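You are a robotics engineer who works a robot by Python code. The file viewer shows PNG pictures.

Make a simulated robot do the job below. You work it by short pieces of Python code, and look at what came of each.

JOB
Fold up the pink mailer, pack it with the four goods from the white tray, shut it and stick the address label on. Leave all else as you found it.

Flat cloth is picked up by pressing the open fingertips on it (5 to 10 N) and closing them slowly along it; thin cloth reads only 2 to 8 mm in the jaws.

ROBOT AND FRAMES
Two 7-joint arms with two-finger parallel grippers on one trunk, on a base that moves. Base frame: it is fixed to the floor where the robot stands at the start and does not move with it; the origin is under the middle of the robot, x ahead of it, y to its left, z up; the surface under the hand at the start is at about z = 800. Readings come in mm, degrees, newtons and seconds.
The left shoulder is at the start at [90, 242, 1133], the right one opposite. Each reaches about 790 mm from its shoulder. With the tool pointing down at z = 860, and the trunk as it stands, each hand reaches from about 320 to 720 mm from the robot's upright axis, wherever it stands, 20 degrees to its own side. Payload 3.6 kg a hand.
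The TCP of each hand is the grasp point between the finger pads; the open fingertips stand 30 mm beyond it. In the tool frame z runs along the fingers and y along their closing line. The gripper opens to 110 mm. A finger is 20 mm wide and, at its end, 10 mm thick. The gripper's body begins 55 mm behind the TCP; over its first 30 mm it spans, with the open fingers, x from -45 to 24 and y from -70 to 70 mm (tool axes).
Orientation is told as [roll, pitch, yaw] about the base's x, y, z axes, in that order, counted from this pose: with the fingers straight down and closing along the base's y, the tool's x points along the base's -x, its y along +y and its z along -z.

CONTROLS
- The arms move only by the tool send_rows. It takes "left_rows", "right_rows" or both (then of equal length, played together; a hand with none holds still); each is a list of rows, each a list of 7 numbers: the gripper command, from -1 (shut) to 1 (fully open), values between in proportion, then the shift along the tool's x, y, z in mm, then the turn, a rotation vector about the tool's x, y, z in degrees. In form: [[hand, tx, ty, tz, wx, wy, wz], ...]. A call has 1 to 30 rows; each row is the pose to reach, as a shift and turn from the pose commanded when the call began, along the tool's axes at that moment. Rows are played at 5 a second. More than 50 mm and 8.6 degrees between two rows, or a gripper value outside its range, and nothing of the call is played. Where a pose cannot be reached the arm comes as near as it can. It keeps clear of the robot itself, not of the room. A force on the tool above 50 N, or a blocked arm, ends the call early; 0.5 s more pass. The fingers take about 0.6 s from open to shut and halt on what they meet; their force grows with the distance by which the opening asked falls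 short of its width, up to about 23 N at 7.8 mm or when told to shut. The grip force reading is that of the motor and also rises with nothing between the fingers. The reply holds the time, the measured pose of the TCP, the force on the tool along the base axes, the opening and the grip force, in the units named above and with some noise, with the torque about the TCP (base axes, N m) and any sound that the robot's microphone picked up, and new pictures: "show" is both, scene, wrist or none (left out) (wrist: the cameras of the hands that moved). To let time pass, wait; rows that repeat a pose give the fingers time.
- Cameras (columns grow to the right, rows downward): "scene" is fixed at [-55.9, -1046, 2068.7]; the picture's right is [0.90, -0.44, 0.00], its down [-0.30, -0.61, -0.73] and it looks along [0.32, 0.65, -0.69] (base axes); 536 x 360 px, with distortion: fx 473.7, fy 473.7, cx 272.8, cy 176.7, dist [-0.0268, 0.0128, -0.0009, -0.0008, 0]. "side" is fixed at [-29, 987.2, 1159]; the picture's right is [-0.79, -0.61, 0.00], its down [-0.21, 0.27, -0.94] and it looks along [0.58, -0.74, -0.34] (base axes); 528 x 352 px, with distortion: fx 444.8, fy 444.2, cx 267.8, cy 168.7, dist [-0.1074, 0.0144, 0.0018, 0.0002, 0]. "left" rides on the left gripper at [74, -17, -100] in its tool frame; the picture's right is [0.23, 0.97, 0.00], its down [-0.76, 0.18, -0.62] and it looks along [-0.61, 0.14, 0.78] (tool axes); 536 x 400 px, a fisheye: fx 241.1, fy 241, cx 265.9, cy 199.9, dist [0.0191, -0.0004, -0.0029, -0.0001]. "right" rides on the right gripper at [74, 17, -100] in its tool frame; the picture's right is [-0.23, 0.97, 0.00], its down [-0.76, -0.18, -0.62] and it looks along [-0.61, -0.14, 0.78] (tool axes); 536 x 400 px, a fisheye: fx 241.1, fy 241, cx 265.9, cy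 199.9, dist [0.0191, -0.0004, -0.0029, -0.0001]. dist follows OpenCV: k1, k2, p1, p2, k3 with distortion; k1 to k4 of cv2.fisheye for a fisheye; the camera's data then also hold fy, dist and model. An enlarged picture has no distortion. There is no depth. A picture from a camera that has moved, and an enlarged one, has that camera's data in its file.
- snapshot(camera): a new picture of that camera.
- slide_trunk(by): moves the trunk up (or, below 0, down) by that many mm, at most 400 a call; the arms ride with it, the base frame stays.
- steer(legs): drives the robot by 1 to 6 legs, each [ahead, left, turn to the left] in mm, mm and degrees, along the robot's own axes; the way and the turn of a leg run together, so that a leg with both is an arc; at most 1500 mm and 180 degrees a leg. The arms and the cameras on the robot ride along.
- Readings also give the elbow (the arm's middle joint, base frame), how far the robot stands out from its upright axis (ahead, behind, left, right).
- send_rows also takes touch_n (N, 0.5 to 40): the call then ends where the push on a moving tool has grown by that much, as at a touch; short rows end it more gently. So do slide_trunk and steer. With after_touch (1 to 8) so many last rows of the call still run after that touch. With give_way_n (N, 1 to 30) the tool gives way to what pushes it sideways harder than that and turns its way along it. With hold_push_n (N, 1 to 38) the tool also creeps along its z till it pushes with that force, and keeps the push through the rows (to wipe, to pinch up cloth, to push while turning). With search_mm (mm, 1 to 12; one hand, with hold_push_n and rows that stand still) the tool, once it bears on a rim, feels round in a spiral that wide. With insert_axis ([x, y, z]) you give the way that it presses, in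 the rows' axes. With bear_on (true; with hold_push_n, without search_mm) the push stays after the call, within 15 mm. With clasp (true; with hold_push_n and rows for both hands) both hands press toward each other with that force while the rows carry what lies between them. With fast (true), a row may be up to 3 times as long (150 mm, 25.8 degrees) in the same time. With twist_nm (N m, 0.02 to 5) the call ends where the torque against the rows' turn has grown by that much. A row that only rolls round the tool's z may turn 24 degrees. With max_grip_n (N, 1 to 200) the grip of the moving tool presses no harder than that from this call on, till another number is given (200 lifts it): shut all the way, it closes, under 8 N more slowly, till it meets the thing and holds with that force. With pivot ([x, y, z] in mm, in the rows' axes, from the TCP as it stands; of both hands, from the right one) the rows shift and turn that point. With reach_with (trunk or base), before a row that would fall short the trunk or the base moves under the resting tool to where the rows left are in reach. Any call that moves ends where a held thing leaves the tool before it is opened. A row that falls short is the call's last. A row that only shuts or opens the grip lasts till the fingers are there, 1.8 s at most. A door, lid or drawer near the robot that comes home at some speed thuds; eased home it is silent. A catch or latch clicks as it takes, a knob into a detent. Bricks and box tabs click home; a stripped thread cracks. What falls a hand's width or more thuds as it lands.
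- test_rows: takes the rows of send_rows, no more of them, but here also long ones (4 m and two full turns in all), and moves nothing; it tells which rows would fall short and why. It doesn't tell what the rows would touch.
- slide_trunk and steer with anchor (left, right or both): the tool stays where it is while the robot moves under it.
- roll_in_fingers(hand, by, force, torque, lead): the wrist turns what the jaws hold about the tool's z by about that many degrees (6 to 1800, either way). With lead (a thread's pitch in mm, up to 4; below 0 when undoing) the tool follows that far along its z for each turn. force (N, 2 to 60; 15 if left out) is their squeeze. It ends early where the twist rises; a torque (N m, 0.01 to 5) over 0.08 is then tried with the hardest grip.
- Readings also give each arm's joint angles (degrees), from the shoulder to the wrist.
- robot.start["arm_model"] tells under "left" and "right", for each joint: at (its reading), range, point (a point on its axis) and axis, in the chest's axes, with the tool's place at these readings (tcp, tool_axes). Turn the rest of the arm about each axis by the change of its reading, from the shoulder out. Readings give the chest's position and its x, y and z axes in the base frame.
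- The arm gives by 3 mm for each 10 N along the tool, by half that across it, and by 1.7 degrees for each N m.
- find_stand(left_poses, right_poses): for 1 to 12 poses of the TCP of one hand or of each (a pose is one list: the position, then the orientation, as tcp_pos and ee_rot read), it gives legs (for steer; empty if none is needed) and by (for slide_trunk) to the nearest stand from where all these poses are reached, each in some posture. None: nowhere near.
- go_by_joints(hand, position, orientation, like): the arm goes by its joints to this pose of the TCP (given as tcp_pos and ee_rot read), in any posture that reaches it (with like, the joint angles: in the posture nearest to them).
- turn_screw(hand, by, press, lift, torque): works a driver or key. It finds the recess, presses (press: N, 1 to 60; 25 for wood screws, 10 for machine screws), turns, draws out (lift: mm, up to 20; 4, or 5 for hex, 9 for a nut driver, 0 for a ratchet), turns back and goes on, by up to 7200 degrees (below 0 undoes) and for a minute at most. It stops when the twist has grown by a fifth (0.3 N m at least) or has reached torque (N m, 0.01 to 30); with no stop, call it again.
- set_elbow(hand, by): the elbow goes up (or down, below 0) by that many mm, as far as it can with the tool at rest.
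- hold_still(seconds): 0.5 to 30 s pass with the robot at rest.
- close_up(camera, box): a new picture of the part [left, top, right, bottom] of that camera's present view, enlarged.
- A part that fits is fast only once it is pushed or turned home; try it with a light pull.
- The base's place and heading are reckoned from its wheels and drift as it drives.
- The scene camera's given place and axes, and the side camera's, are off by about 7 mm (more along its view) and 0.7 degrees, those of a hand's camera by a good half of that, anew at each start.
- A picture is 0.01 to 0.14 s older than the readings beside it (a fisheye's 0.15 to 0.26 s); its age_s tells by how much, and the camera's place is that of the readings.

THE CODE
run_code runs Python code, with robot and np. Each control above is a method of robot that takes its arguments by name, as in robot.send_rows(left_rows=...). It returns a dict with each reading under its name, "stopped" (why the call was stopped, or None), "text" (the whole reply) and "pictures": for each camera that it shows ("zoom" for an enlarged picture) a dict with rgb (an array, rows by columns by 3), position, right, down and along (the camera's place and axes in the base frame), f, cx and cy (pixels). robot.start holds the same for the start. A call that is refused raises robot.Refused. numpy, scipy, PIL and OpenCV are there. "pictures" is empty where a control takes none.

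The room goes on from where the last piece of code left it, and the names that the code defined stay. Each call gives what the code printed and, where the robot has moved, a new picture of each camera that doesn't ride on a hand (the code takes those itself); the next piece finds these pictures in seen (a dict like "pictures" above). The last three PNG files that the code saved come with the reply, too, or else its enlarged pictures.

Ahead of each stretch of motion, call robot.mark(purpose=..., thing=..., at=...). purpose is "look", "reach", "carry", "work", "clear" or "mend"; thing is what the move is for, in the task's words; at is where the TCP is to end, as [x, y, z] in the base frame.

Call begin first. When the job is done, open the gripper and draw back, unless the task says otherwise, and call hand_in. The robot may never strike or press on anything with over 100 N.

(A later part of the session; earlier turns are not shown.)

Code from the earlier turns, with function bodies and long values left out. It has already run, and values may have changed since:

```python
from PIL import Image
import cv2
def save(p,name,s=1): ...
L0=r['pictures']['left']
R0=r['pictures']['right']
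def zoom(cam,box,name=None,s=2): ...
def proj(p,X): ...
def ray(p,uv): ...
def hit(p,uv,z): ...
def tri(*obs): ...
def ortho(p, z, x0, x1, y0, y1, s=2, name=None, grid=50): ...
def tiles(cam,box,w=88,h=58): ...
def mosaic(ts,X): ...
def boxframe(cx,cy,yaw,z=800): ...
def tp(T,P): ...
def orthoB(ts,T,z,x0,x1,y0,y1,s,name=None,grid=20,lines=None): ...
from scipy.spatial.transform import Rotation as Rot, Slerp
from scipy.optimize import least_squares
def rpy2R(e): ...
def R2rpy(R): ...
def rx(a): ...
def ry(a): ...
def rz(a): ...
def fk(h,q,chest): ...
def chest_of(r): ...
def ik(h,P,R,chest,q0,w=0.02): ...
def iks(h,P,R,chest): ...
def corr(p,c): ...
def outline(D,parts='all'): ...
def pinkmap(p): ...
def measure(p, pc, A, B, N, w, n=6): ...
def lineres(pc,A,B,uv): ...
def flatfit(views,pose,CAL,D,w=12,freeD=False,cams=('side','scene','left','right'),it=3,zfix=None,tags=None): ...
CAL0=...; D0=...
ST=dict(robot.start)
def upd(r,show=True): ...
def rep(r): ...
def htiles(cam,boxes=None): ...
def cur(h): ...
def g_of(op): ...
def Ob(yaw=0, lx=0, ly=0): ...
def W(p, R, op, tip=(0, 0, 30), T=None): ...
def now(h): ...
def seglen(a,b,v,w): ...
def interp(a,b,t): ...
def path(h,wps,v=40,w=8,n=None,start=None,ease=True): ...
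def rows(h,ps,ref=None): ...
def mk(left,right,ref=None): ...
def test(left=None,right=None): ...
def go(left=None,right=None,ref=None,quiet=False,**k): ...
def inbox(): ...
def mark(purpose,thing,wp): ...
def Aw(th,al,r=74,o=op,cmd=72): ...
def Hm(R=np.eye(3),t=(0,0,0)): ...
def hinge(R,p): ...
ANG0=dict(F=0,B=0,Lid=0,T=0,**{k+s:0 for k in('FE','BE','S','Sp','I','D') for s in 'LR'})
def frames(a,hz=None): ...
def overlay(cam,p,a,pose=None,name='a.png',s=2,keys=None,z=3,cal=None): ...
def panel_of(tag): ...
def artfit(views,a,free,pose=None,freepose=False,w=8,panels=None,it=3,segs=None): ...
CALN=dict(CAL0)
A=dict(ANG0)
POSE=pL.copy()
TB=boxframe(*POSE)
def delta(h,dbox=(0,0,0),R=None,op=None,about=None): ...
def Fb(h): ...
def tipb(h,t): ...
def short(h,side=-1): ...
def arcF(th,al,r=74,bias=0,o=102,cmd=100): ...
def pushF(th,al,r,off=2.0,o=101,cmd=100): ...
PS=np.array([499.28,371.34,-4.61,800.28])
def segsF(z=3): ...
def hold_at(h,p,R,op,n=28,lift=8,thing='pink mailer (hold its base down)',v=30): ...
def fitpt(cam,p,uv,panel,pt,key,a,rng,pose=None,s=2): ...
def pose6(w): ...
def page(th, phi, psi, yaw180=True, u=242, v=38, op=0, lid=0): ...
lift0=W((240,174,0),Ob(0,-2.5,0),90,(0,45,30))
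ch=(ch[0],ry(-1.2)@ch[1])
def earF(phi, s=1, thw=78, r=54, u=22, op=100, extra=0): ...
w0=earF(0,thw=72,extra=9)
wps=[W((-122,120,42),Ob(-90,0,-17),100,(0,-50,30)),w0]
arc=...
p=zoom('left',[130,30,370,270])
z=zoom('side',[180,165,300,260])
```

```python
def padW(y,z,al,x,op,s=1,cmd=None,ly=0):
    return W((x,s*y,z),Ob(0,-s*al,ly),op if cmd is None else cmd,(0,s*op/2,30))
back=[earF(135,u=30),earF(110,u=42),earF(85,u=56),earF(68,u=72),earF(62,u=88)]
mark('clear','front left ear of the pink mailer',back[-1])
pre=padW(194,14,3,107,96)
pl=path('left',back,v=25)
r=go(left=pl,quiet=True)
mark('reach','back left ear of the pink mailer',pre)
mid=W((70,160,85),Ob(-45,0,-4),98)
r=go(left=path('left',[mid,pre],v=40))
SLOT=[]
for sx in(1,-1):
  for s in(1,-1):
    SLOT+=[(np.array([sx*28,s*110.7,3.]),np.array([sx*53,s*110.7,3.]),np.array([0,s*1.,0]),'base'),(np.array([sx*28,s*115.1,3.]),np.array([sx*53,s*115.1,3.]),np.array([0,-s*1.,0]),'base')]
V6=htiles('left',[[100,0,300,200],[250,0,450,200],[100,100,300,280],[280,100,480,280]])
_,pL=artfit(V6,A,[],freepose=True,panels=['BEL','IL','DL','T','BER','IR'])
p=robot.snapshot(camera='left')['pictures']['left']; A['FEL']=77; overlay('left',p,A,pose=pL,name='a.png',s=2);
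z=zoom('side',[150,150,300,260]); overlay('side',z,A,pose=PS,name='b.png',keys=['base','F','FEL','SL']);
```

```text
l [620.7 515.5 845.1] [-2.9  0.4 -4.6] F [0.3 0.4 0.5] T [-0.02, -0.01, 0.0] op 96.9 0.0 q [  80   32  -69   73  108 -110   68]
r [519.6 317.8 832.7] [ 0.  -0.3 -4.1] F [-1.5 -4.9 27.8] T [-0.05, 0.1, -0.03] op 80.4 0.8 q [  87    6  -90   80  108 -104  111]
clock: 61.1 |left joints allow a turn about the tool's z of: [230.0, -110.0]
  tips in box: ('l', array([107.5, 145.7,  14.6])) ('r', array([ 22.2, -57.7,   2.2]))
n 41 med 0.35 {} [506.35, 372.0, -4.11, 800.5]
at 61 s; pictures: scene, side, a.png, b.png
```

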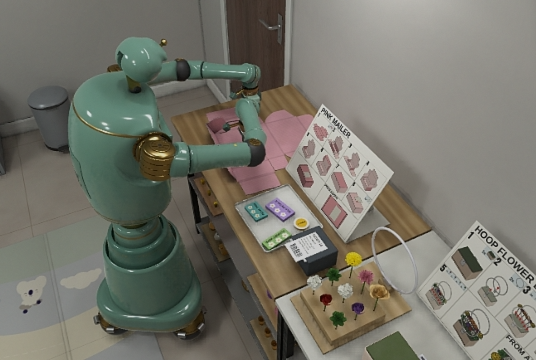

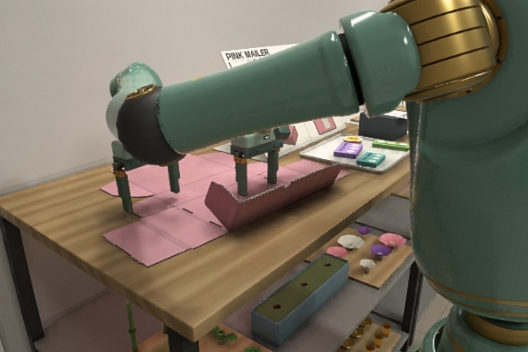

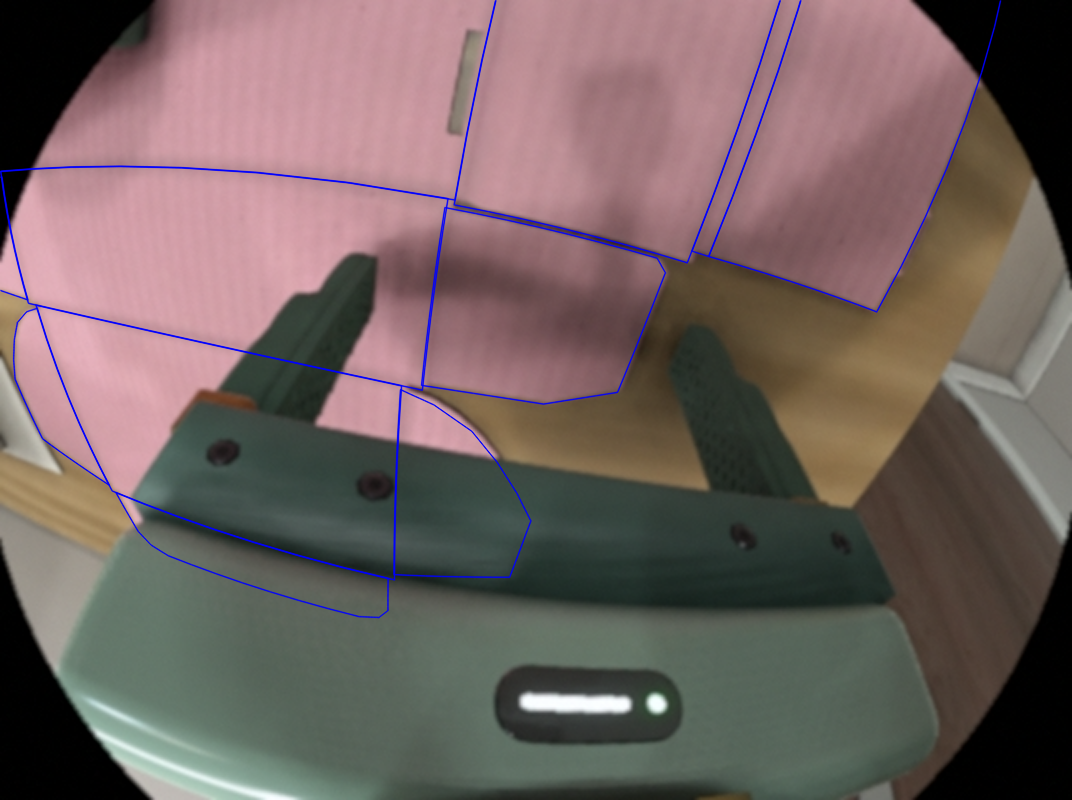

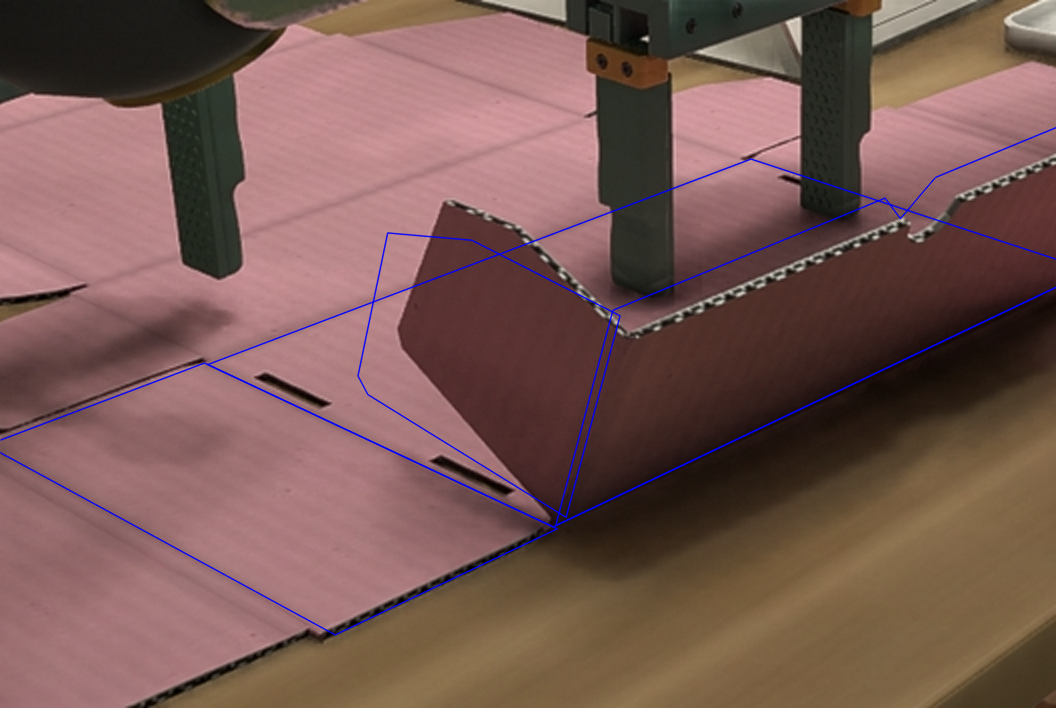

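```python
def fit2(cam,p,obs,keys,a,pose=None,s=2):
    pc=corr(p,CALN[cam]); T=boxframe(*(POSE if pose is None else pose))
    def f(x):
        b=dict(a); b.update(zip(keys,x)); M=frames(b)
        return np.concatenate([(proj(pc,tp(T@M[k],pt))+.5)*s-.5-np.array(uv) for k,pt,uv in obs])
    q=least_squares(f,[a[k] for k in keys]); print(dict(zip(keys,np.round(q.x,1))),q.fun); return dict(zip(keys,q.x))
A.update(fit2('side',z,[('F',[-150,116.8,1.5],(628,334)),('FEL',[-132.5,188.3,1.5],(448,203)),('FEL',[-83,188.3,0],(398,330))],['F','FEL'],A,PS))
def toolcam(h,p):
    # picture with the camera's pose in the tool frame (nominal mount)
    sg=1 if h=='left' else -1
    P,R=cur(h); q=dict(p); q['position']=R.T@(np.array(p['position'])-P)
    for k in('right','down','along'): q[k]=R.T@np.array(p[k])
    return q
def fingerview(h,name):
    op=ST[h+'_opening']; full=toolcam(h,robot.snapshot(camera=h)['pictures'][h]); ims=[]; zs=[]
    for sd in(-1,1):
        c=proj(full,[0,sd*(op/2+2),25]); zz=toolcam(h,zoom(h,[int(c[0]-35),int(c[1]-35),int(c[0]+35),int(c[1]+35)])); zs.append(zz)
        im=np.ascontiguousarray(zz['rgb'].copy()); im=np.clip(im*1.6,0,255).astype(np.uint8); pc=corr(zz,CALN[h])
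        for l in([[10,0,0],[10,0,30],[-10,0,30],[-10,0,0]],[[10,0,30],[10,sd*10,30],[10,sd*10,10]]):
            uv=proj(pc,np.array(l,float)+[0,sd*op/2,0]); cv2.polylines(im,[np.round(uv*16).astype(np.int32)],False,(255,255,0),1,cv2.LINE_AA,4)
        ims.append(im)
    Image.fromarray(np.hstack(ims)).save(name); print(full['position']); return zs
FZ={'left':fingerview('left','a.png'),'right':fingerview('right','b.png')}
```

```text
{'F': np.float64(65.0), 'FEL': np.float64(90.8)} [ 8.3 -2.6  0.5  1.5  3.1  7.8]
[  72.6  -15.7 -100.6]
[  73.4   17.3 -100.4]
at 61 s; pictures: a.png, b.png
```

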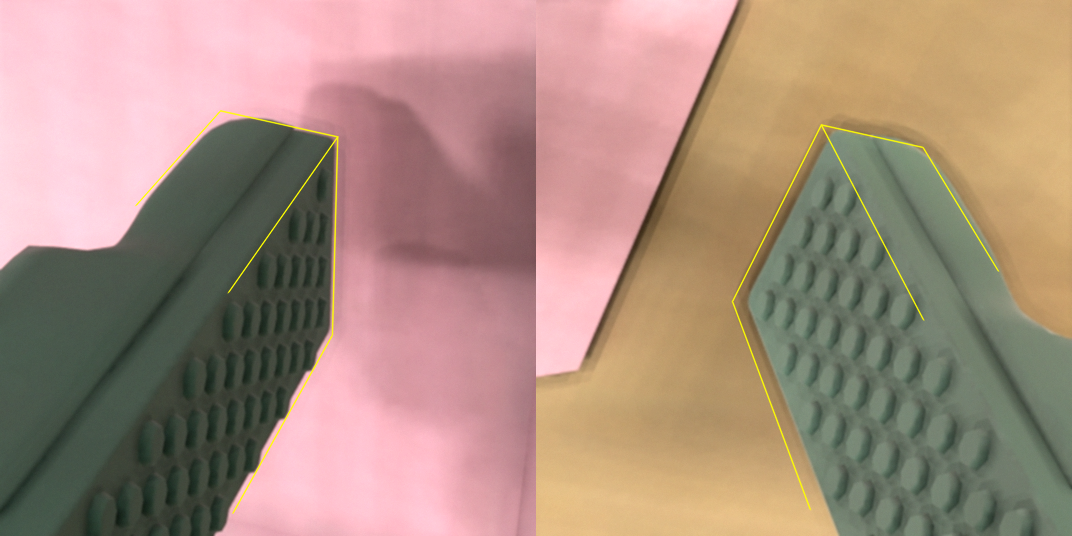

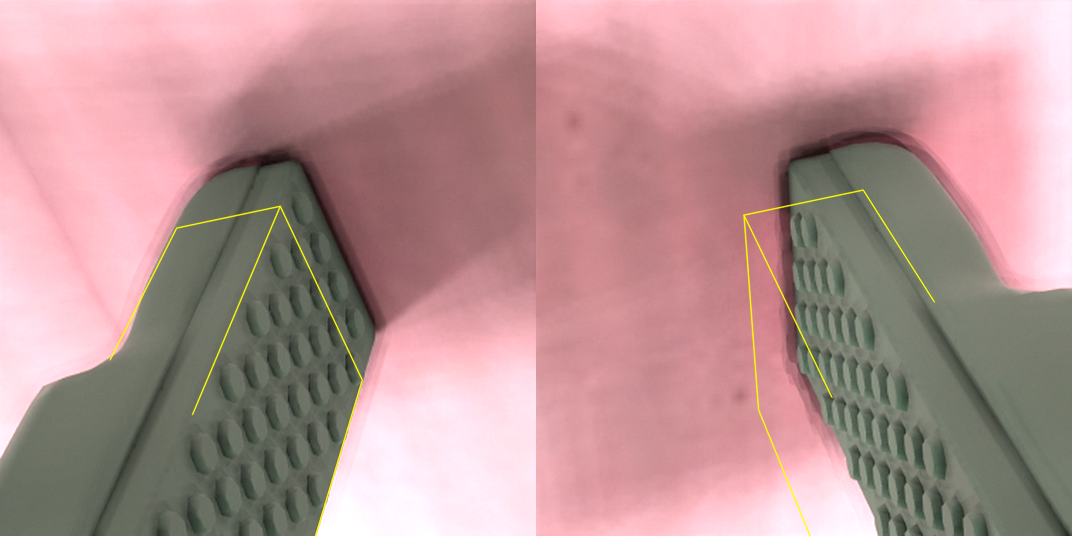

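```python
def mount(h):
    sg=1 if h=='left' else -1
    pos=np.array([74,-17.*sg,-100]); al=np.array([-74,17.*sg,95]); al/=np.linalg.norm(al)
    rt=np.cross([0,0,1.],al); rt/=np.linalg.norm(rt); rt*=np.sign(rt[1]); dn=np.cross(al,rt)
    return pos,np.array([rt,dn,al])
for h,p in(('left',L0),('right',R0)):
    P,R=np.array(robot.start[h+'_tcp_pos']),rpy2R(robot.start[h+'_ee_rot'])
    print(np.round(np.array([R.T@p[k] for k in('right','down','along')]),3).tolist(),R.T@(p['position']-P)); print(np.round(mount(h)[1],3).tolist())
def nomcam(h,p):
    q=dict(p); pos,Rm=mount(h); q['position']=pos; q['right'],q['down'],q['along']=Rm; return q
def toolfrom(h,p):
    pos,Rm=mount(h); Rc=np.array([p['right'],p['down'],p['along']],float); R=Rot.from_matrix(Rc.T@Rm).as_matrix()
    return np.array(p['position'])-R@pos,R
for i in range(3):
    P,R=toolfrom('left',robot.snapshot(camera='left')['pictures']['left']); print(np.round(P,2).tolist(),np.round(R2rpy(R),2).tolist())
print(ST['left_tcp_pos'],ST['left_ee_rot'])
FOBS={'left':[(0,[10,-48.1,30],(336,138)),(0,[-10,-48.1,30],(331,336)),(1,[10,48.1,30],(293,131)),(1,[-10,48.1,30],(212,298))],
      'right':[(0,[10,-40.2,30],(300,160)),(0,[-10,-40.2,30],(377,327)),(1,[10,40.2,30],(253,160)),(1,[-10,40.2,30],(259,352))]}
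CALF={}
for h in('left','right'):
    def f(c): return np.r_[np.concatenate([proj(corr(nomcam(h,FZ[h][i]),c),X)-uv for i,X,uv in FOBS[h]])/3,c[:3]/.3,c[3:]/3]
    q=least_squares(f,np.zeros(6)); CALF[h]=q.x; print(h,np.round(q.x,2).tolist(),q.fun[:8]*3,np.round(CALN[h],2).tolist())
```

```text
[[0.227, 0.974, 0.001], [-0.762, 0.178, -0.622], [-0.606, 0.14, 0.783]] [ 74.1 -15.8 -98.6]
[[0.224, 0.975, -0.0], [-0.761, 0.175, -0.624], [-0.608, 0.14, 0.781]]
[[-0.227, 0.974, 0.0], [-0.762, -0.177, -0.623], [-0.607, -0.142, 0.782]] [  73.    16.5 -100.9]
[[-0.224, 0.975, -0.0], [-0.761, -0.175, -0.624], [-0.608, -0.14, 0.781]]
[622.16, 516.91, 845.63] [-2.98, 0.41, -4.33]
[622.16, 516.91, 845.63] [-2.98, 0.41, -4.33]
[622.16, 516.91, 845.63] [-2.98, 0.41, -4.33]
[620.7, 515.5, 845.1] [-2.9, 0.4, -4.6]
left [0.18, 0.01, 0.21, -0.2, 3.15, 4.66] [ 0.7 -0.6  1.3  2.8  3.6 -6.9 -6.   5.7] [0.08, -0.04, 0.1, -0.98, 2.37, 1.67]
right [0.2, -0.02, -0.2, -2.67, -0.38, 2.73] [-1.2 -7.4  4.2  5.8 -3.5 -4.1  0.8  6.6] [-0.3, 0.07, 0.05, 0.22, -3.65, -0.3]
at 61 s; pictures: none, as the robot has not moved
```

```python
for h in('left','right'):
    def f(c): return np.r_[np.concatenate([proj(corr(nomcam(h,FZ[h][i]),c),np.array(X)*[.94,1,1]+[0,np.sign(X[1])*.15,-.1])-uv for i,X,uv in FOBS[h]])/3,(c[:3]-CAL0[h][:3]*.5)/.25,c[3:]/2.5]
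    q=least_squares(f,np.zeros(6)); CALF[h]=q.x; print(h,np.round(q.x,2).tolist(),q.fun[:8]*3)
CALN['left']=CALF['left']; CALN['right']=CALF['right']
def repose(h,p):
    P,R=cur(h); pos,Rm=mount(h); q=dict(p); q['position']=P+R@pos; q['right'],q['down'],q['along']=Rm@R.T; return q
_zoom=zoom
def zoom(cam,box,name=None,s=2):
    z=_zoom(cam,box,name,s); return repose(cam,z) if cam in('left','right') else z
def snap(cam):
    p=robot.snapshot(camera=cam)['pictures'][cam]; return repose(cam,p) if cam in('left','right') else p
def allsegs(panels): return [s for s in [(A_,B_,n,panel_of(t)) for A_,B_,n,t in outline(D0)]+SLOT if s[3] in panels]
V6=htiles('left',[[100,0,300,200],[250,0,450,200],[300,100,420,220],[280,100,480,280]])
_,pL=artfit(V6,A,[],pose=pL,freepose=True,segs=allsegs(['BEL','IL','DL']),w=6)
V6r=htiles('right',[[30,20,230,240],[300,0,520,240],[120,40,280,200]])
_,pR=artfit(V6r,A,[],pose=pL,freepose=True,segs=allsegs(['BER','IR']),w=8)
overlay('left',V6[2][1],A,pose=pL,name='a.png',s=1.5); overlay('right',V6r[0][1],A,pose=pR,name='b.png',s=1.5);
```

```text
left [0.09, -0.06, 0.19, -0.41, 3.53, 4.51] [-0.4  5.   0.4 -3.6  2.  -1.5 -2.2  0.3]
right [-0.12, 0.1, -0.13, -2.31, 0.58, 2.68] [ 0.  -2.4  0.3  0.6 -2.2  1.4  1.8  0.5]
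n 47 med 0.51 {} [512.78, 368.57, -2.74, 800.5]
n 2 med 0.01 {} [512.89, 372.42, -1.5, 800.5]
at 61 s; pictures: a.png, b.png
```

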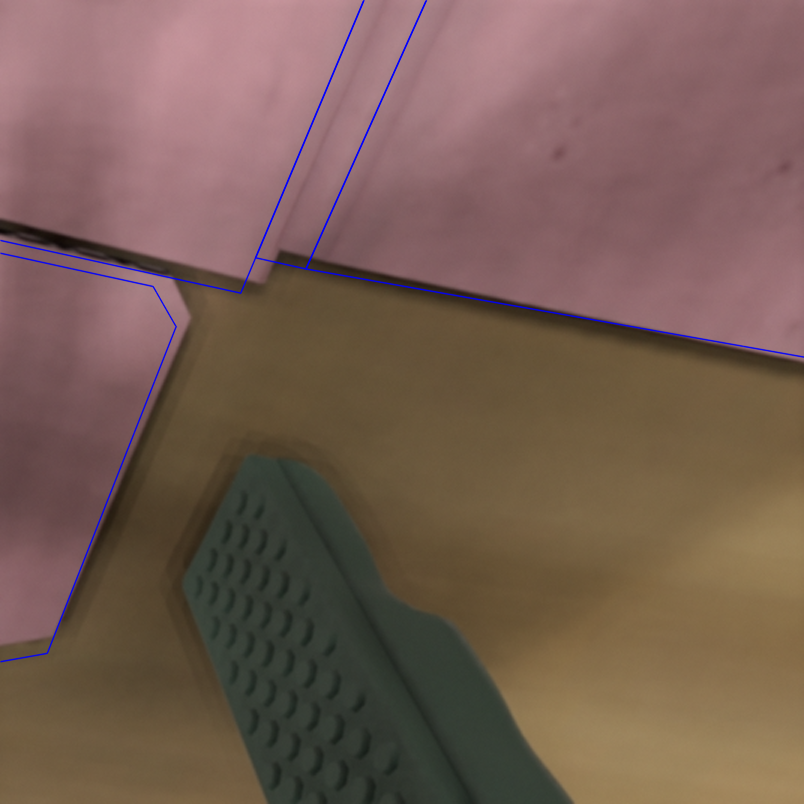

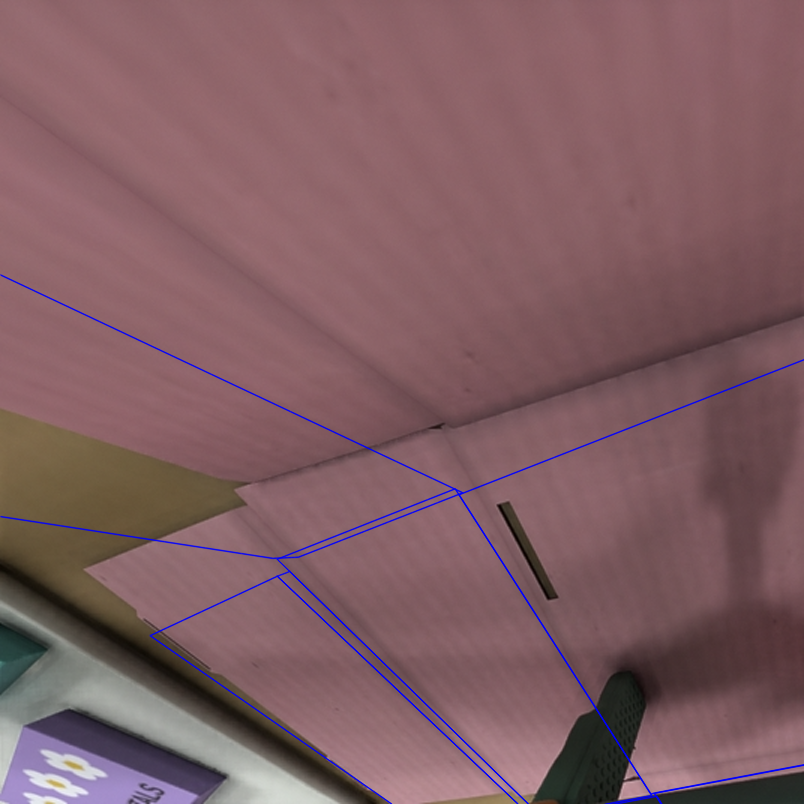

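```python
def posefit(views,a,panels,pose=None,w=8,it=3,zs=10,ys=3,free=(),tilt=False):
    a=dict(a); pose=np.array(POSE if pose is None else pose,float); p0=pose.copy(); S=allsegs(panels); free=list(free)
    pcs=[corr(p,CALN[c]) for c,p in views]
    for i in range(it):
        T=boxframe(*pose); M=frames(a); obs=[]
        for (c,p),pc in zip(views,pcs):
            for si,(A_,B_,n,k) in enumerate(S):
                G=T@M[k]; ww=w if i==0 else max(4,w/2)
                if k=='base':
                    if i<2: continue
                    ww=2.5
                for t,uv in measure(p,pc,tp(G,A_),tp(G,B_),G[:3,:3]@n,ww): obs.append((si,)+ray(pc,uv))
        SI=np.array([o[0] for o in obs]); O=np.array([o[1] for o in obs]); d=np.array([o[2] for o in obs])
        def f(x):
            b=dict(a); b.update(zip(free,x[4:])); T=boxframe(*x[:4]); M=frames(b)
            A_=np.array([tp(T@M[s[3]],s[0]) for s in S])[SI]; B_=np.array([tp(T@M[s[3]],s[1]) for s in S])[SI]
            n=np.cross(d,B_-A_); n/=np.linalg.norm(n,axis=1)[:,None]
            return np.r_[((A_-O)*n).sum(1)/.4,(x[:4]-p0)/[20,20,ys,zs],(x[4:]-[a[k] for k in free])/20]
        s=least_squares(f,np.r_[pose,[a[k] for k in free]],loss='soft_l1'); pose=s.x[:4]; a.update(zip(free,s.x[4:]))
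    print('n',len(obs),'med',np.round(np.median(np.abs(s.fun[:len(obs)]))*.4,2),np.round(pose,2).tolist(),{k:round(float(a[k]),1) for k in free},sorted(set(S[i][3] for i in SI)))
    return pose
pL=posefit(V6,A,['BEL','IL','DL','base','BER'],pose=[506,372,-4.3,800.5],w=8,it=4)
pR=posefit(V6r,A,['IR','base','BER','IL'],pose=[500,378,-4.5,800.5],w=10,it=4)
overlay('left',V6[2][1],A,pose=pL,name='a.png',s=1.5); overlay('right',V6r[0][1],A,pose=pR,name='b.png',s=1.5);
```

```text
n 59 med 0.06 [507.38, 374.32, -4.48, 795.54] {} ['BEL', 'IL', 'base']
n 19 med 0.08 [507.93, 379.38, -5.39, 801.88] {} ['IR', 'base']
at 61 s; pictures: a.png, b.png
```

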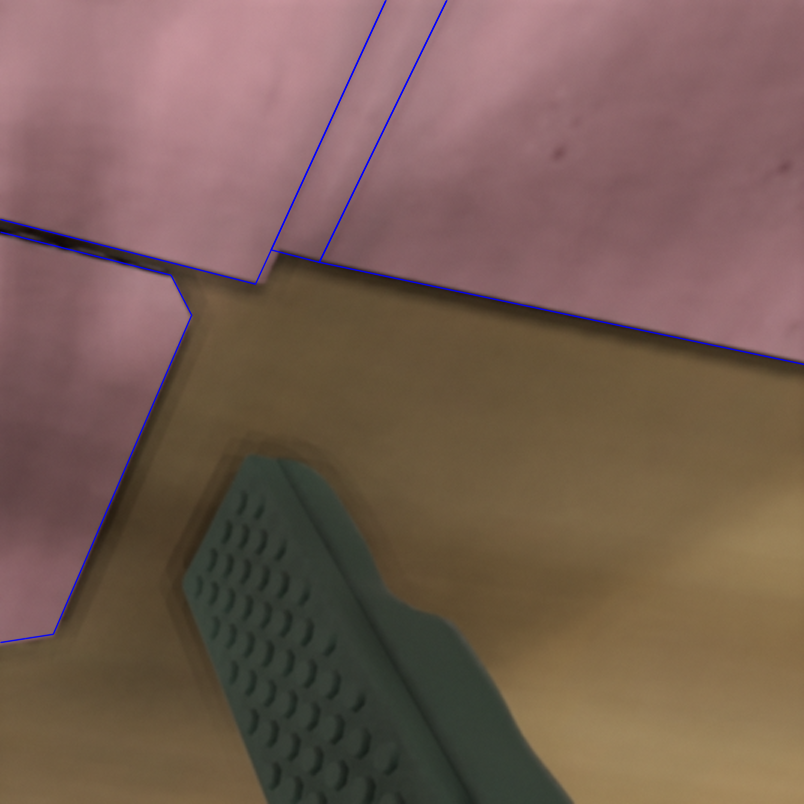

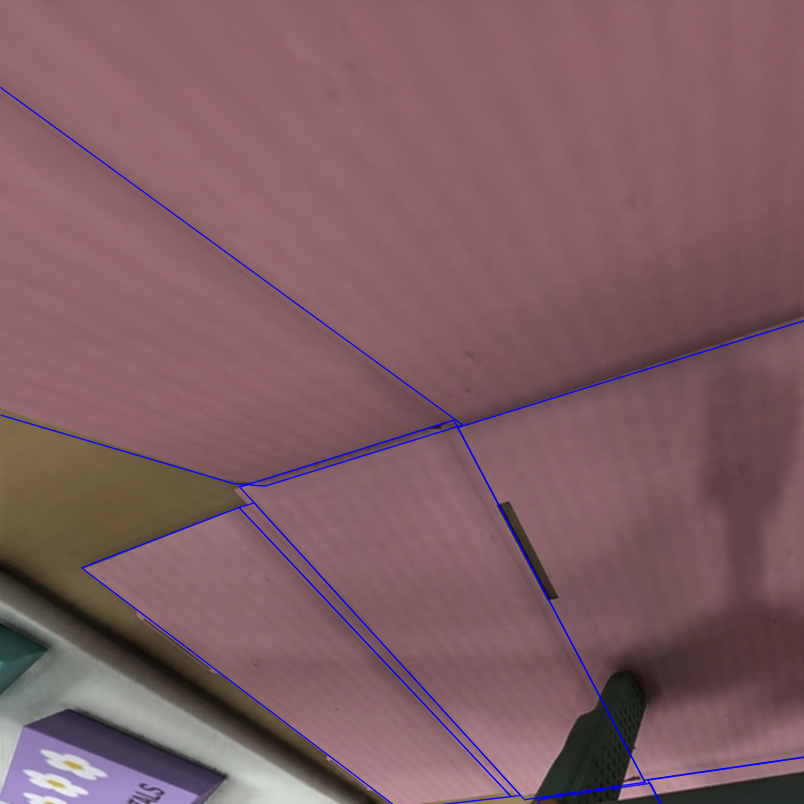

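```python
POSE=pL.copy(); TB=boxframe(*POSE); short('left',1)
t1=padW(192.5,9,2.6,106,96); t2=padW(192.5,-3,2.6,106,96)
mark('reach','back left ear of the pink mailer',t2)
r=go(left=[t1]+path('left',[t2],v=3,start=t1,ease=False),touch_n=2.5,quiet=True); short('left',1); print(ST['left_tcp_pos'])
V7=htiles('left',[[100,0,300,200],[250,0,450,200],[300,100,420,220],[280,100,480,280]])
pL=posefit(V7,A,['BEL','IL','DL','base','BER'],w=5,it=4)
overlay('left',V7[2][1],A,pose=pL,name='a.png',s=1.5);
```

```text
left pad [101.8 196.5  17.2] F [0.3 0.4 0.5] op 96.9 0.0 rot [-2.9  0.4 -4.6] | other F [-1.1 -5.  27.8] None
left pad [105.6 194.4   5.2] F [ 0.4  0.5 -0.6] op 96.9 0.1 rot [-2.6 -0.4 -4.2] | other F [-1.4 -4.  28.2] stopped in row 4 (left hand): the force on the tool changed by as much as was asked; the commanded pose now lies on the row's line, as far along as the tool got
[624.2, 513.0, 832.9]
n 48 med 0.05 [505.0, 376.22, -5.27, 797.6] {} ['BEL', 'IL', 'base']
at 63 s; pictures: scene, side, a.png
```

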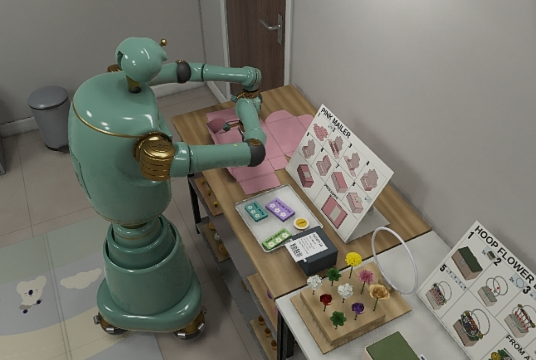

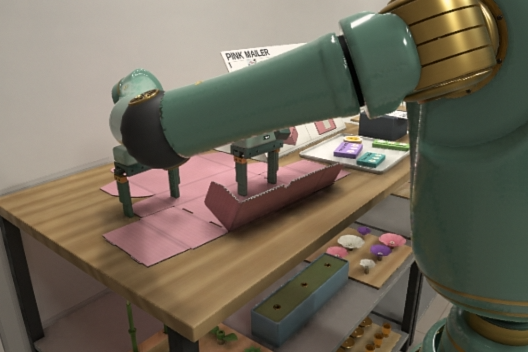

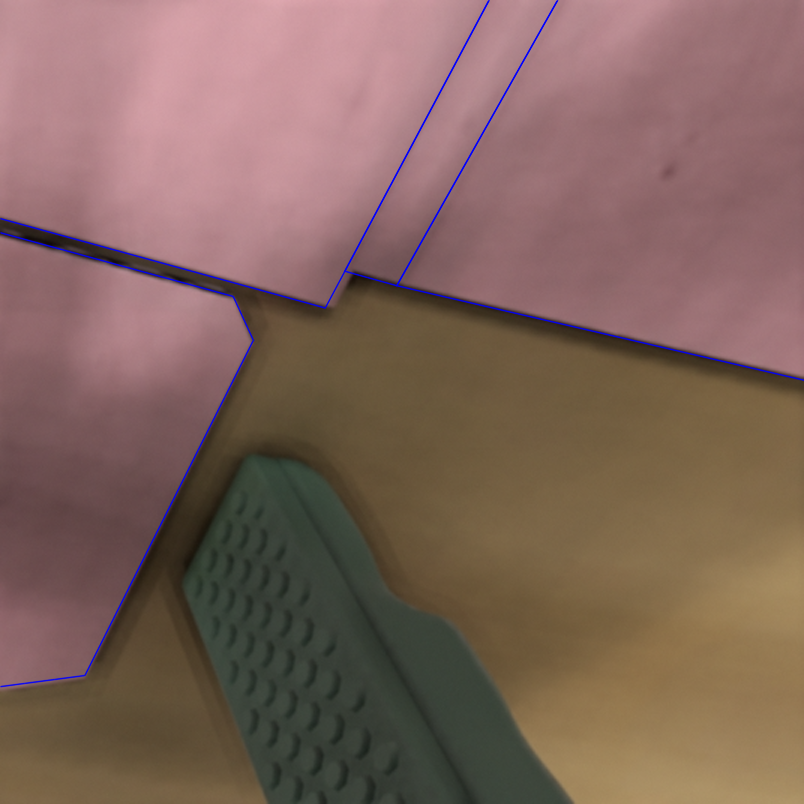

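```python
for h in('left','right'):
    pos,Rm=mount(h); d=np.array([0,0,30.])-pos; d/=np.linalg.norm(d); CALN[h]=CALF[h].copy(); CALN[h][3:]-=2.2*(Rm@d)
pL=posefit(V7,A,['BEL','IL','DL','base','BER'],pose=[505,376,-4.6,800.7],w=5,it=4,zs=.3,ys=.2)
POSE=pL.copy(); POSE[3]=800.7; TB=boxframe(*POSE); short('left',1)
gap=tipb('left',(0,ST['left_opening']/2,30))[1]-188.3
mark('work','back left ear of the pink mailer',delta('left',(0,-gap-4,0)))
r=go(left=[delta('left',(0,-gap,-.2)),delta('left',(0,-gap-2,-.8)),delta('left',(0,-gap-4,-1.2))],quiet=True); short('left',1)
```

```text
n 48 med 0.03 [504.19, 376.0, -5.19, 799.57] {} ['BEL', 'IL', 'base']
left pad [106.5 194.3   0. ] F [ 0.4  0.5 -0.6] op 96.9 0.1 rot [-2.6 -0.4 -4.2] | other F [-1.3 -4.  28.2] stopped in row 4 (left hand): the force on the tool changed by as much as was asked; the commanded pose now lies on the row's line, as far along as the tool got
left pad [106.5 187.9  -0.6] F [-0.1  6.1  3.2] op 98.6 3.0 rot [-1.7 -0.4 -4.1] | other F [-1.7 -6.5 27.8] None
at 64 s; pictures: scene, side
```

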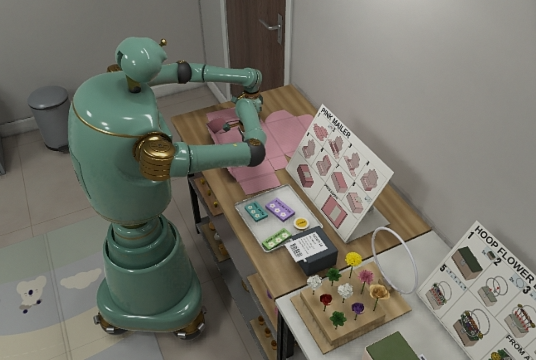

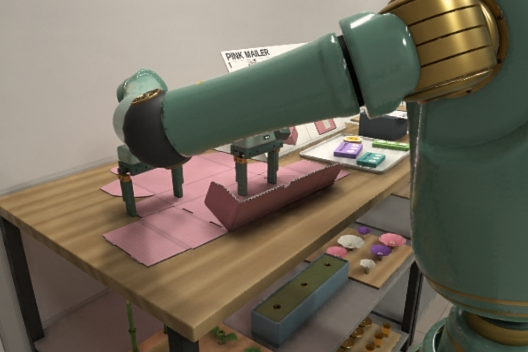

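```python
def arcY(th,al,hy,r,x,op,s=1,cmd=None,z0=0,off=0,ly=0):
    t=np.radians(th); return padW(hy+r*np.cos(t)+off*np.sin(t),z0+r*np.sin(t)-off*np.cos(t),al,x,op,s,cmd,ly)
pl=[arcY(t,a,116.3-b,71.6,106.5,98.6,cmd=96) for t,a,b in[(1.5,2,1),(4,2.5,1.3),(8,4,1.4),(13,5.5,1.5),(19,8,1.5),(26,11,1.5),(33,14,1.3)]]
r=go(left=pl,quiet=True); short('left',1)
zoom('left',[260,90,420,250],'a.png',1.5); zoom('side',[110,170,200,230],'b.png',2);
```

```text
left pad [107.  171.9  37.7] F [-0.5 -0.9  0.6] op 97.2 0.0 rot [-14.5   0.2  -5.4] | other F [-0.6 -1.6 28. ] None
at 65 s; pictures: scene, side, a.png, b.png
```

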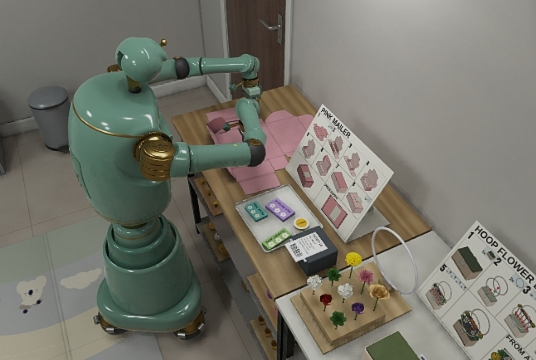

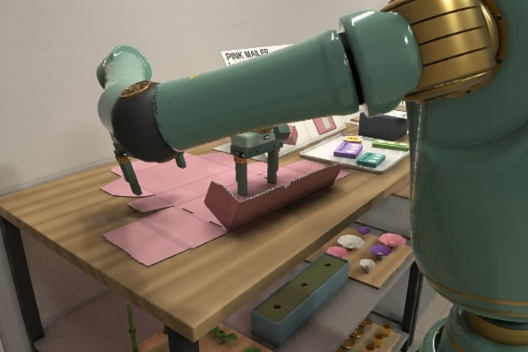

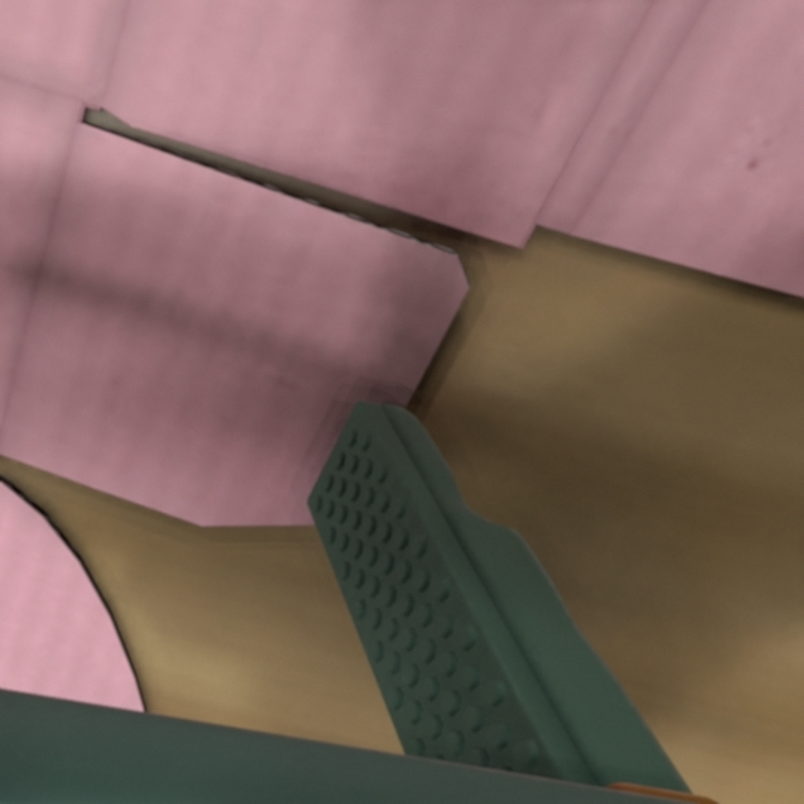

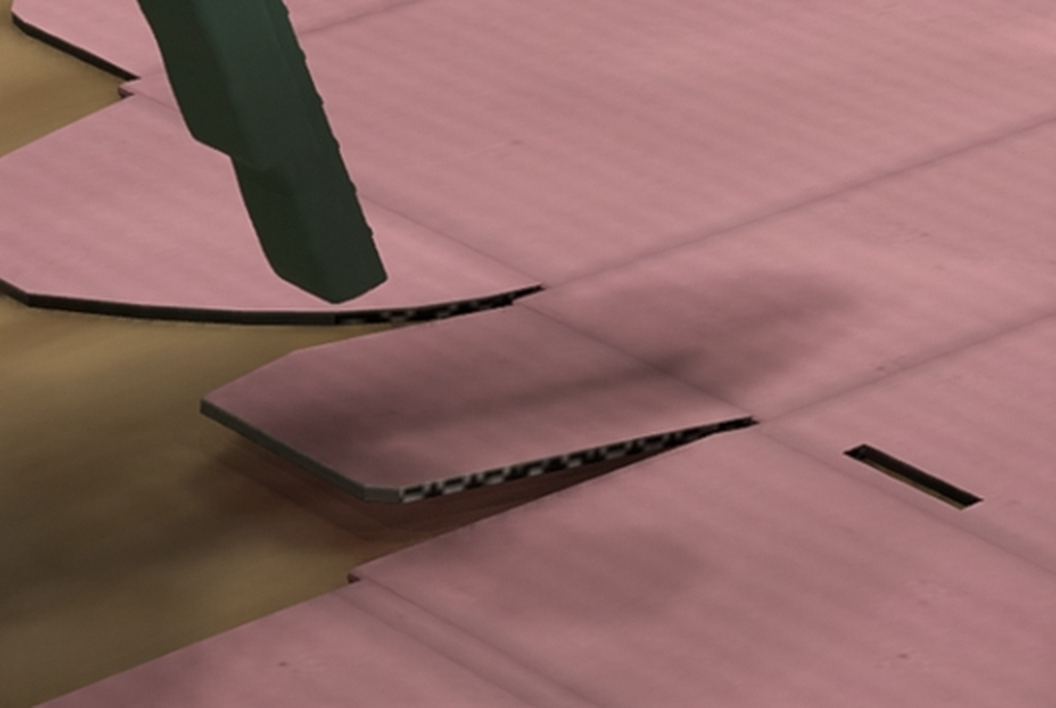

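```python
def underY(th,al,hy,r,x,op,s=1,h=10,ly=0):
    # the panel's lower edge lies on the pad, h above the fingertip
    t=np.radians(th); return W((x,s*(hy+r*np.cos(t)+1.5*np.sin(t)),1.5+r*np.sin(t)-1.5*np.cos(t)),Ob(0,-s*al,ly),op,(0,s*op/2,30-h))
def foldY(hy,r,x,th0,thmax,s=1,op0=96,op1=26,h0=8,ale=15,rt=None,ly=0):
    rt=rt or r-13; out=[]
    for t,a,h in[(th0,22,h0),(th0*.6+16,25,h0+.5),(40,26,h0+2),(52,25,h0+6)]: out.append(underY(t,a,hy,r,x,op0,s,h,ly))
    ts=np.linspace(70,thmax,7)
    for t in ts:
        f=(t-70)/(thmax-70); out.append(arcY(t,23+(ale-23)*f,hy,rt,x,op0+(op1-op0)*min(1,f*1.3),s,z0=1.5,off=1.5,ly=ly))
    return out
fold=foldY(116.3,72,107,11,148)
dip=[padW(188,34,17,107,96),padW(196,18,20,107,96),padW(190,6.5,22,107,96)]
test(left=dip+fold)
mark('mend','back left ear of the pink mailer',dip[-1])
r=go(left=path('left',dip,v=20),quiet=True); short('left',1)
mark('work','back left ear of the pink mailer',fold[-1])
r=go(left=path('left',fold,v=16),quiet=True); short('left',1)
A['BEL']=148
z=zoom('side',[130,150,250,230]); overlay('side',z,A,pose=PS,name='b.png',keys=['base','B','BEL','SL']);
```

```text
TEST every row is in reach
left pad [106.5 190.2   6.8] F [ 0.6  0.4 -0.2] op 97.2 0.0 rot [-22.3   0.   -5.2] | other F [-0.2 -2.1 27.5] None
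left pad [107.6  68.4  33. ] F [1.1 0.4 1.1] op 26.4 0.1 rot [-14.9  -0.1  -5.4] | other F [-0.1 -3.4 27.5] None
at 69 s; pictures: scene, side, b.png
```

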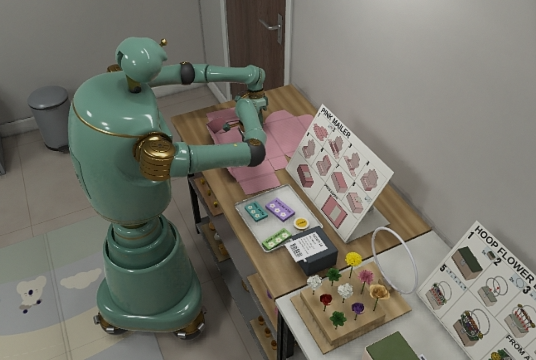

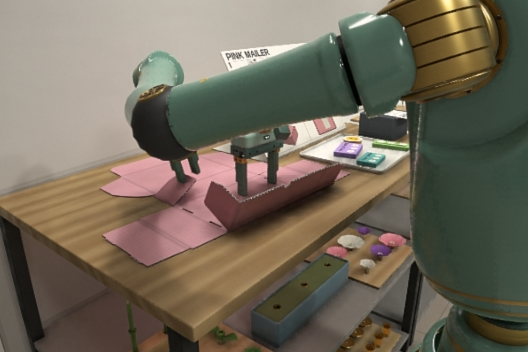

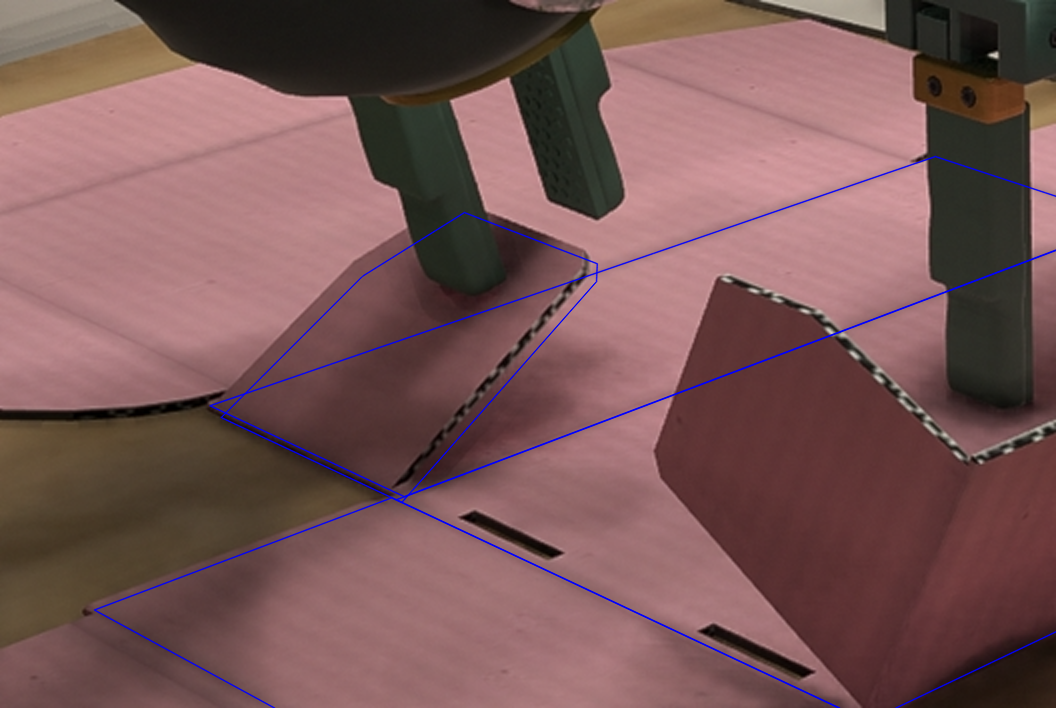

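```python
back=[arcY(125,15,116.3,61,107,34,z0=1.5,off=1.5),arcY(100,14,116.3,65,107,50,z0=1.5,off=1.5),arcY(78,12,116.3,72,107,70,z0=1.5,off=1.5),padW(160,98,10,100,90)]
mark('clear','back left ear of the pink mailer',back[-1])
r=go(left=path('left',back,v=30),quiet=True)
pre=padW(279,12,2.7,9,98)
mark('reach','left side flap of the pink mailer',pre)
r=go(left=path('left',[padW(245,80,6,45,98),pre],v=40))
V8=htiles('left',[[100,0,300,200],[250,0,450,200],[300,100,420,220],[250,100,480,280]])
pL=posefit(V8,A,['IL','DL','base'],w=8,it=4,zs=.5,ys=.5)
overlay('left',snap('left'),A,pose=pL,name='a.png',s=1.5,keys=['base','SL','IL','SpL','F']);
A['BEL']=85
z=zoom('side',[100,150,260,270]); overlay('side',z,A,pose=PS,name='b.png',keys=['base','B','BEL','SL']);
```

```text
l [536.7 605.3 845.4] [-2.6  0.  -5.3] F [0.8 0.7 0.6] T [-0.01, 0.03, 0.01] op 98.0 0.1 q [  73   54  -67   97  110 -107   68]
r [519.7 317.8 832.7] [ 0.  -0.3 -4.2] F [-0.5 -3.3 28.6] T [-0.08, 0.05, -0.09] op 80.4 0.4 q [  87    6  -90   80  107 -104  111]
clock: 72.1 |left joints allow a turn about the tool's z of: [250.0, -110.0]
  tips in box: ('l', array([ 11.6, 229.9,  14.7])) ('r', array([ 20.9, -56.6,   2. ]))
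n 71 med 0.06 [503.14, 377.03, -5.23, 800.57] {} ['IL', 'base']
at 72 s; pictures: scene, side, a.png, b.png
```

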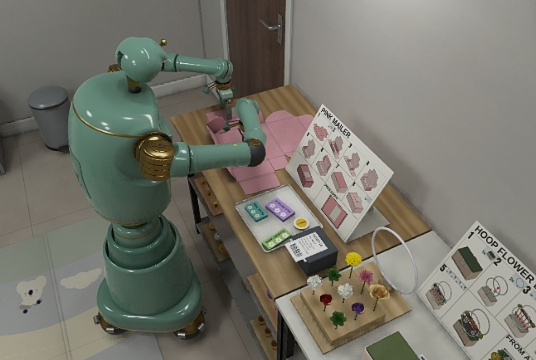

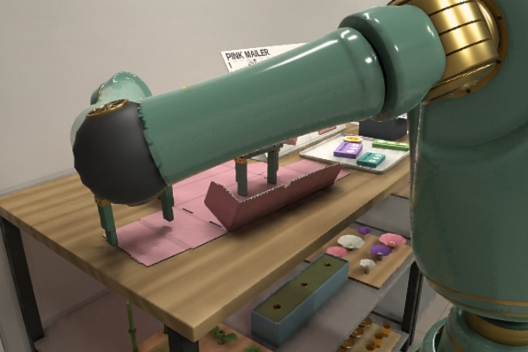

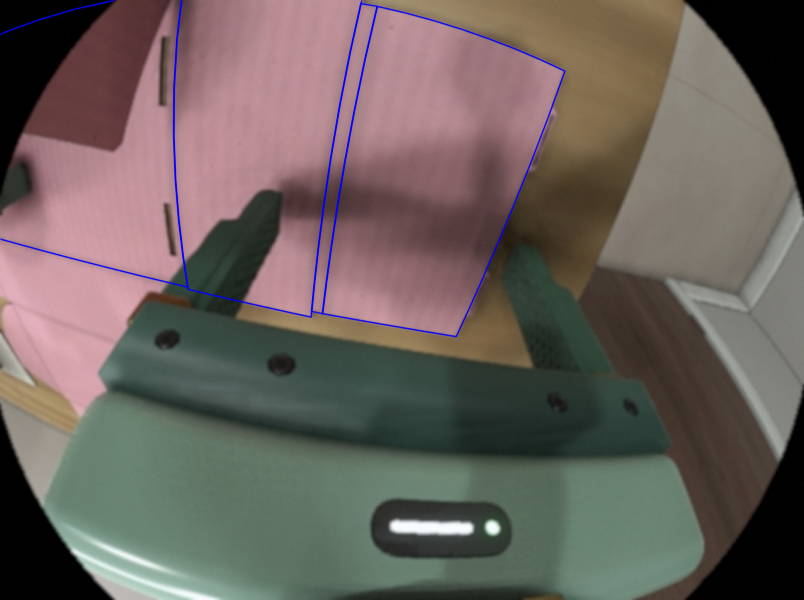

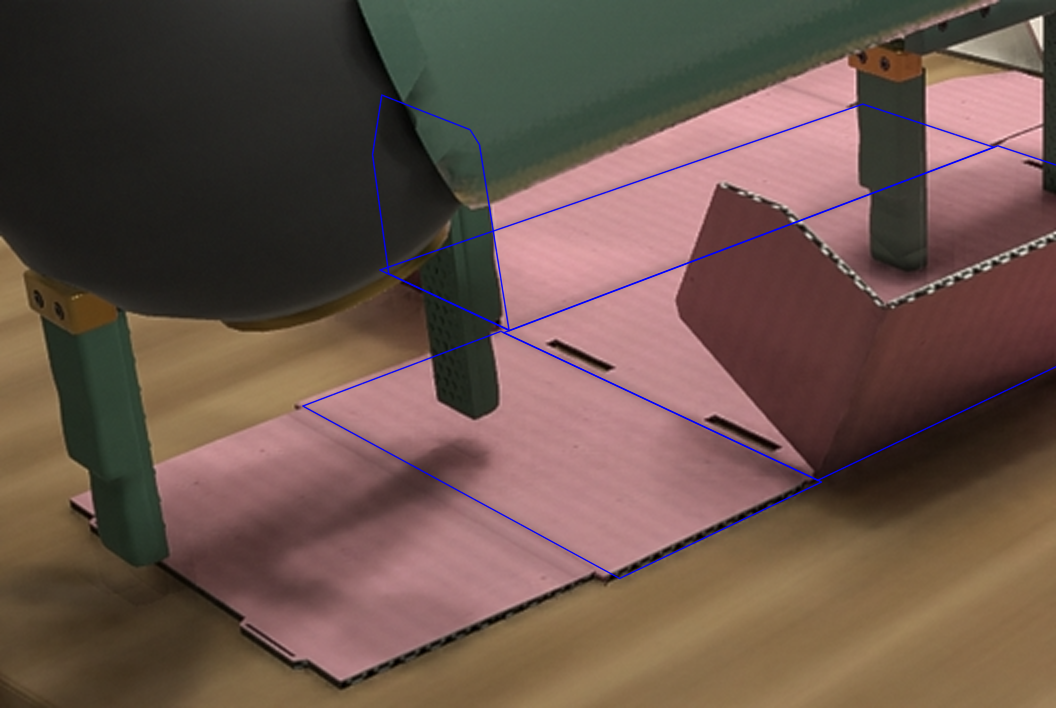

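```python
POSE=pL.copy(); POSE[3]=800.7; TB=boxframe(*POSE)
def edge_press(h,s,x,ye,op,pre=5.5,al=2.8,gap0=3.0):
    t1=padW(ye+gap0,4.5,al,x,op,s); t2=padW(ye+gap0,-3.5,al,x,op,s)
    global r
    r=go(**{h:[t1]+path(h,[t2],v=3,start=t1,ease=False)},touch_n=2.5,quiet=True); short(h,s)
    gap=s*tipb(h,(0,s*ST[h+'_opening']/2,30))[1]-ye
    r=go(**{h:[delta(h,(0,-s*gap,-.2)),delta(h,(0,-s*(gap+pre/2),-.7)),delta(h,(0,-s*(gap+pre),-1.0))]},quiet=True); short(h,s)
mark('work','left side flap of the pink mailer',padW(273,0,3,9,98))
edge_press('left',1,9,273.2,98)
```

```text
left pad [  6.5 275.9  -0.9] F [-0.6 -0.1 -0.1] op 98.0 0.0 rot [-2.6  0.  -5.3] | other F [-0.3 -2.6 29. ] stopped in row 4 (left hand): the force on the tool changed by as much as was asked; the commanded pose now lies on the row's line, as far along as the tool got
left pad [  7.1 273.6  -1.5] F [0.4 7.7 1.9] op 99.6 3.9 rot [-1.9 -0.1 -5.1] | other F [-0.1 -4.3 28. ] None
at 75 s; pictures: scene, side
```

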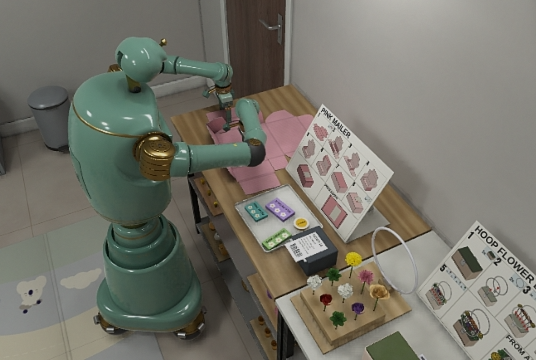

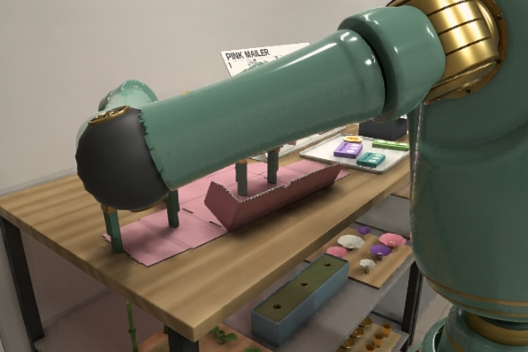

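```python
def liftY(hy,r_,x,op,cmd,s,z0,steps): return [arcY(t,a,hy-b,r_,x,op,s,cmd=cmd,z0=z0) for t,a,b in steps]
r=go(left=liftY(197,76.6,7,99.6,98,1,-1.3,[(1,2,1.3),(3.5,2.2,1.5),(7,2.5,1.7),(11,3,1.8),(15,3.5,1.9)]),quiet=True); short('left',1)
zoom('side',[95,205,175,275],'b.png',2);
```

```text
left pad [  7.7 269.7  19. ] F [ 0.6 11.9  1.8] op 100.2 5.4 rot [-2.9  0.1 -5. ] | other F [-0.7 -5.5 27.8] None
at 76 s; pictures: scene, side, b.png
```

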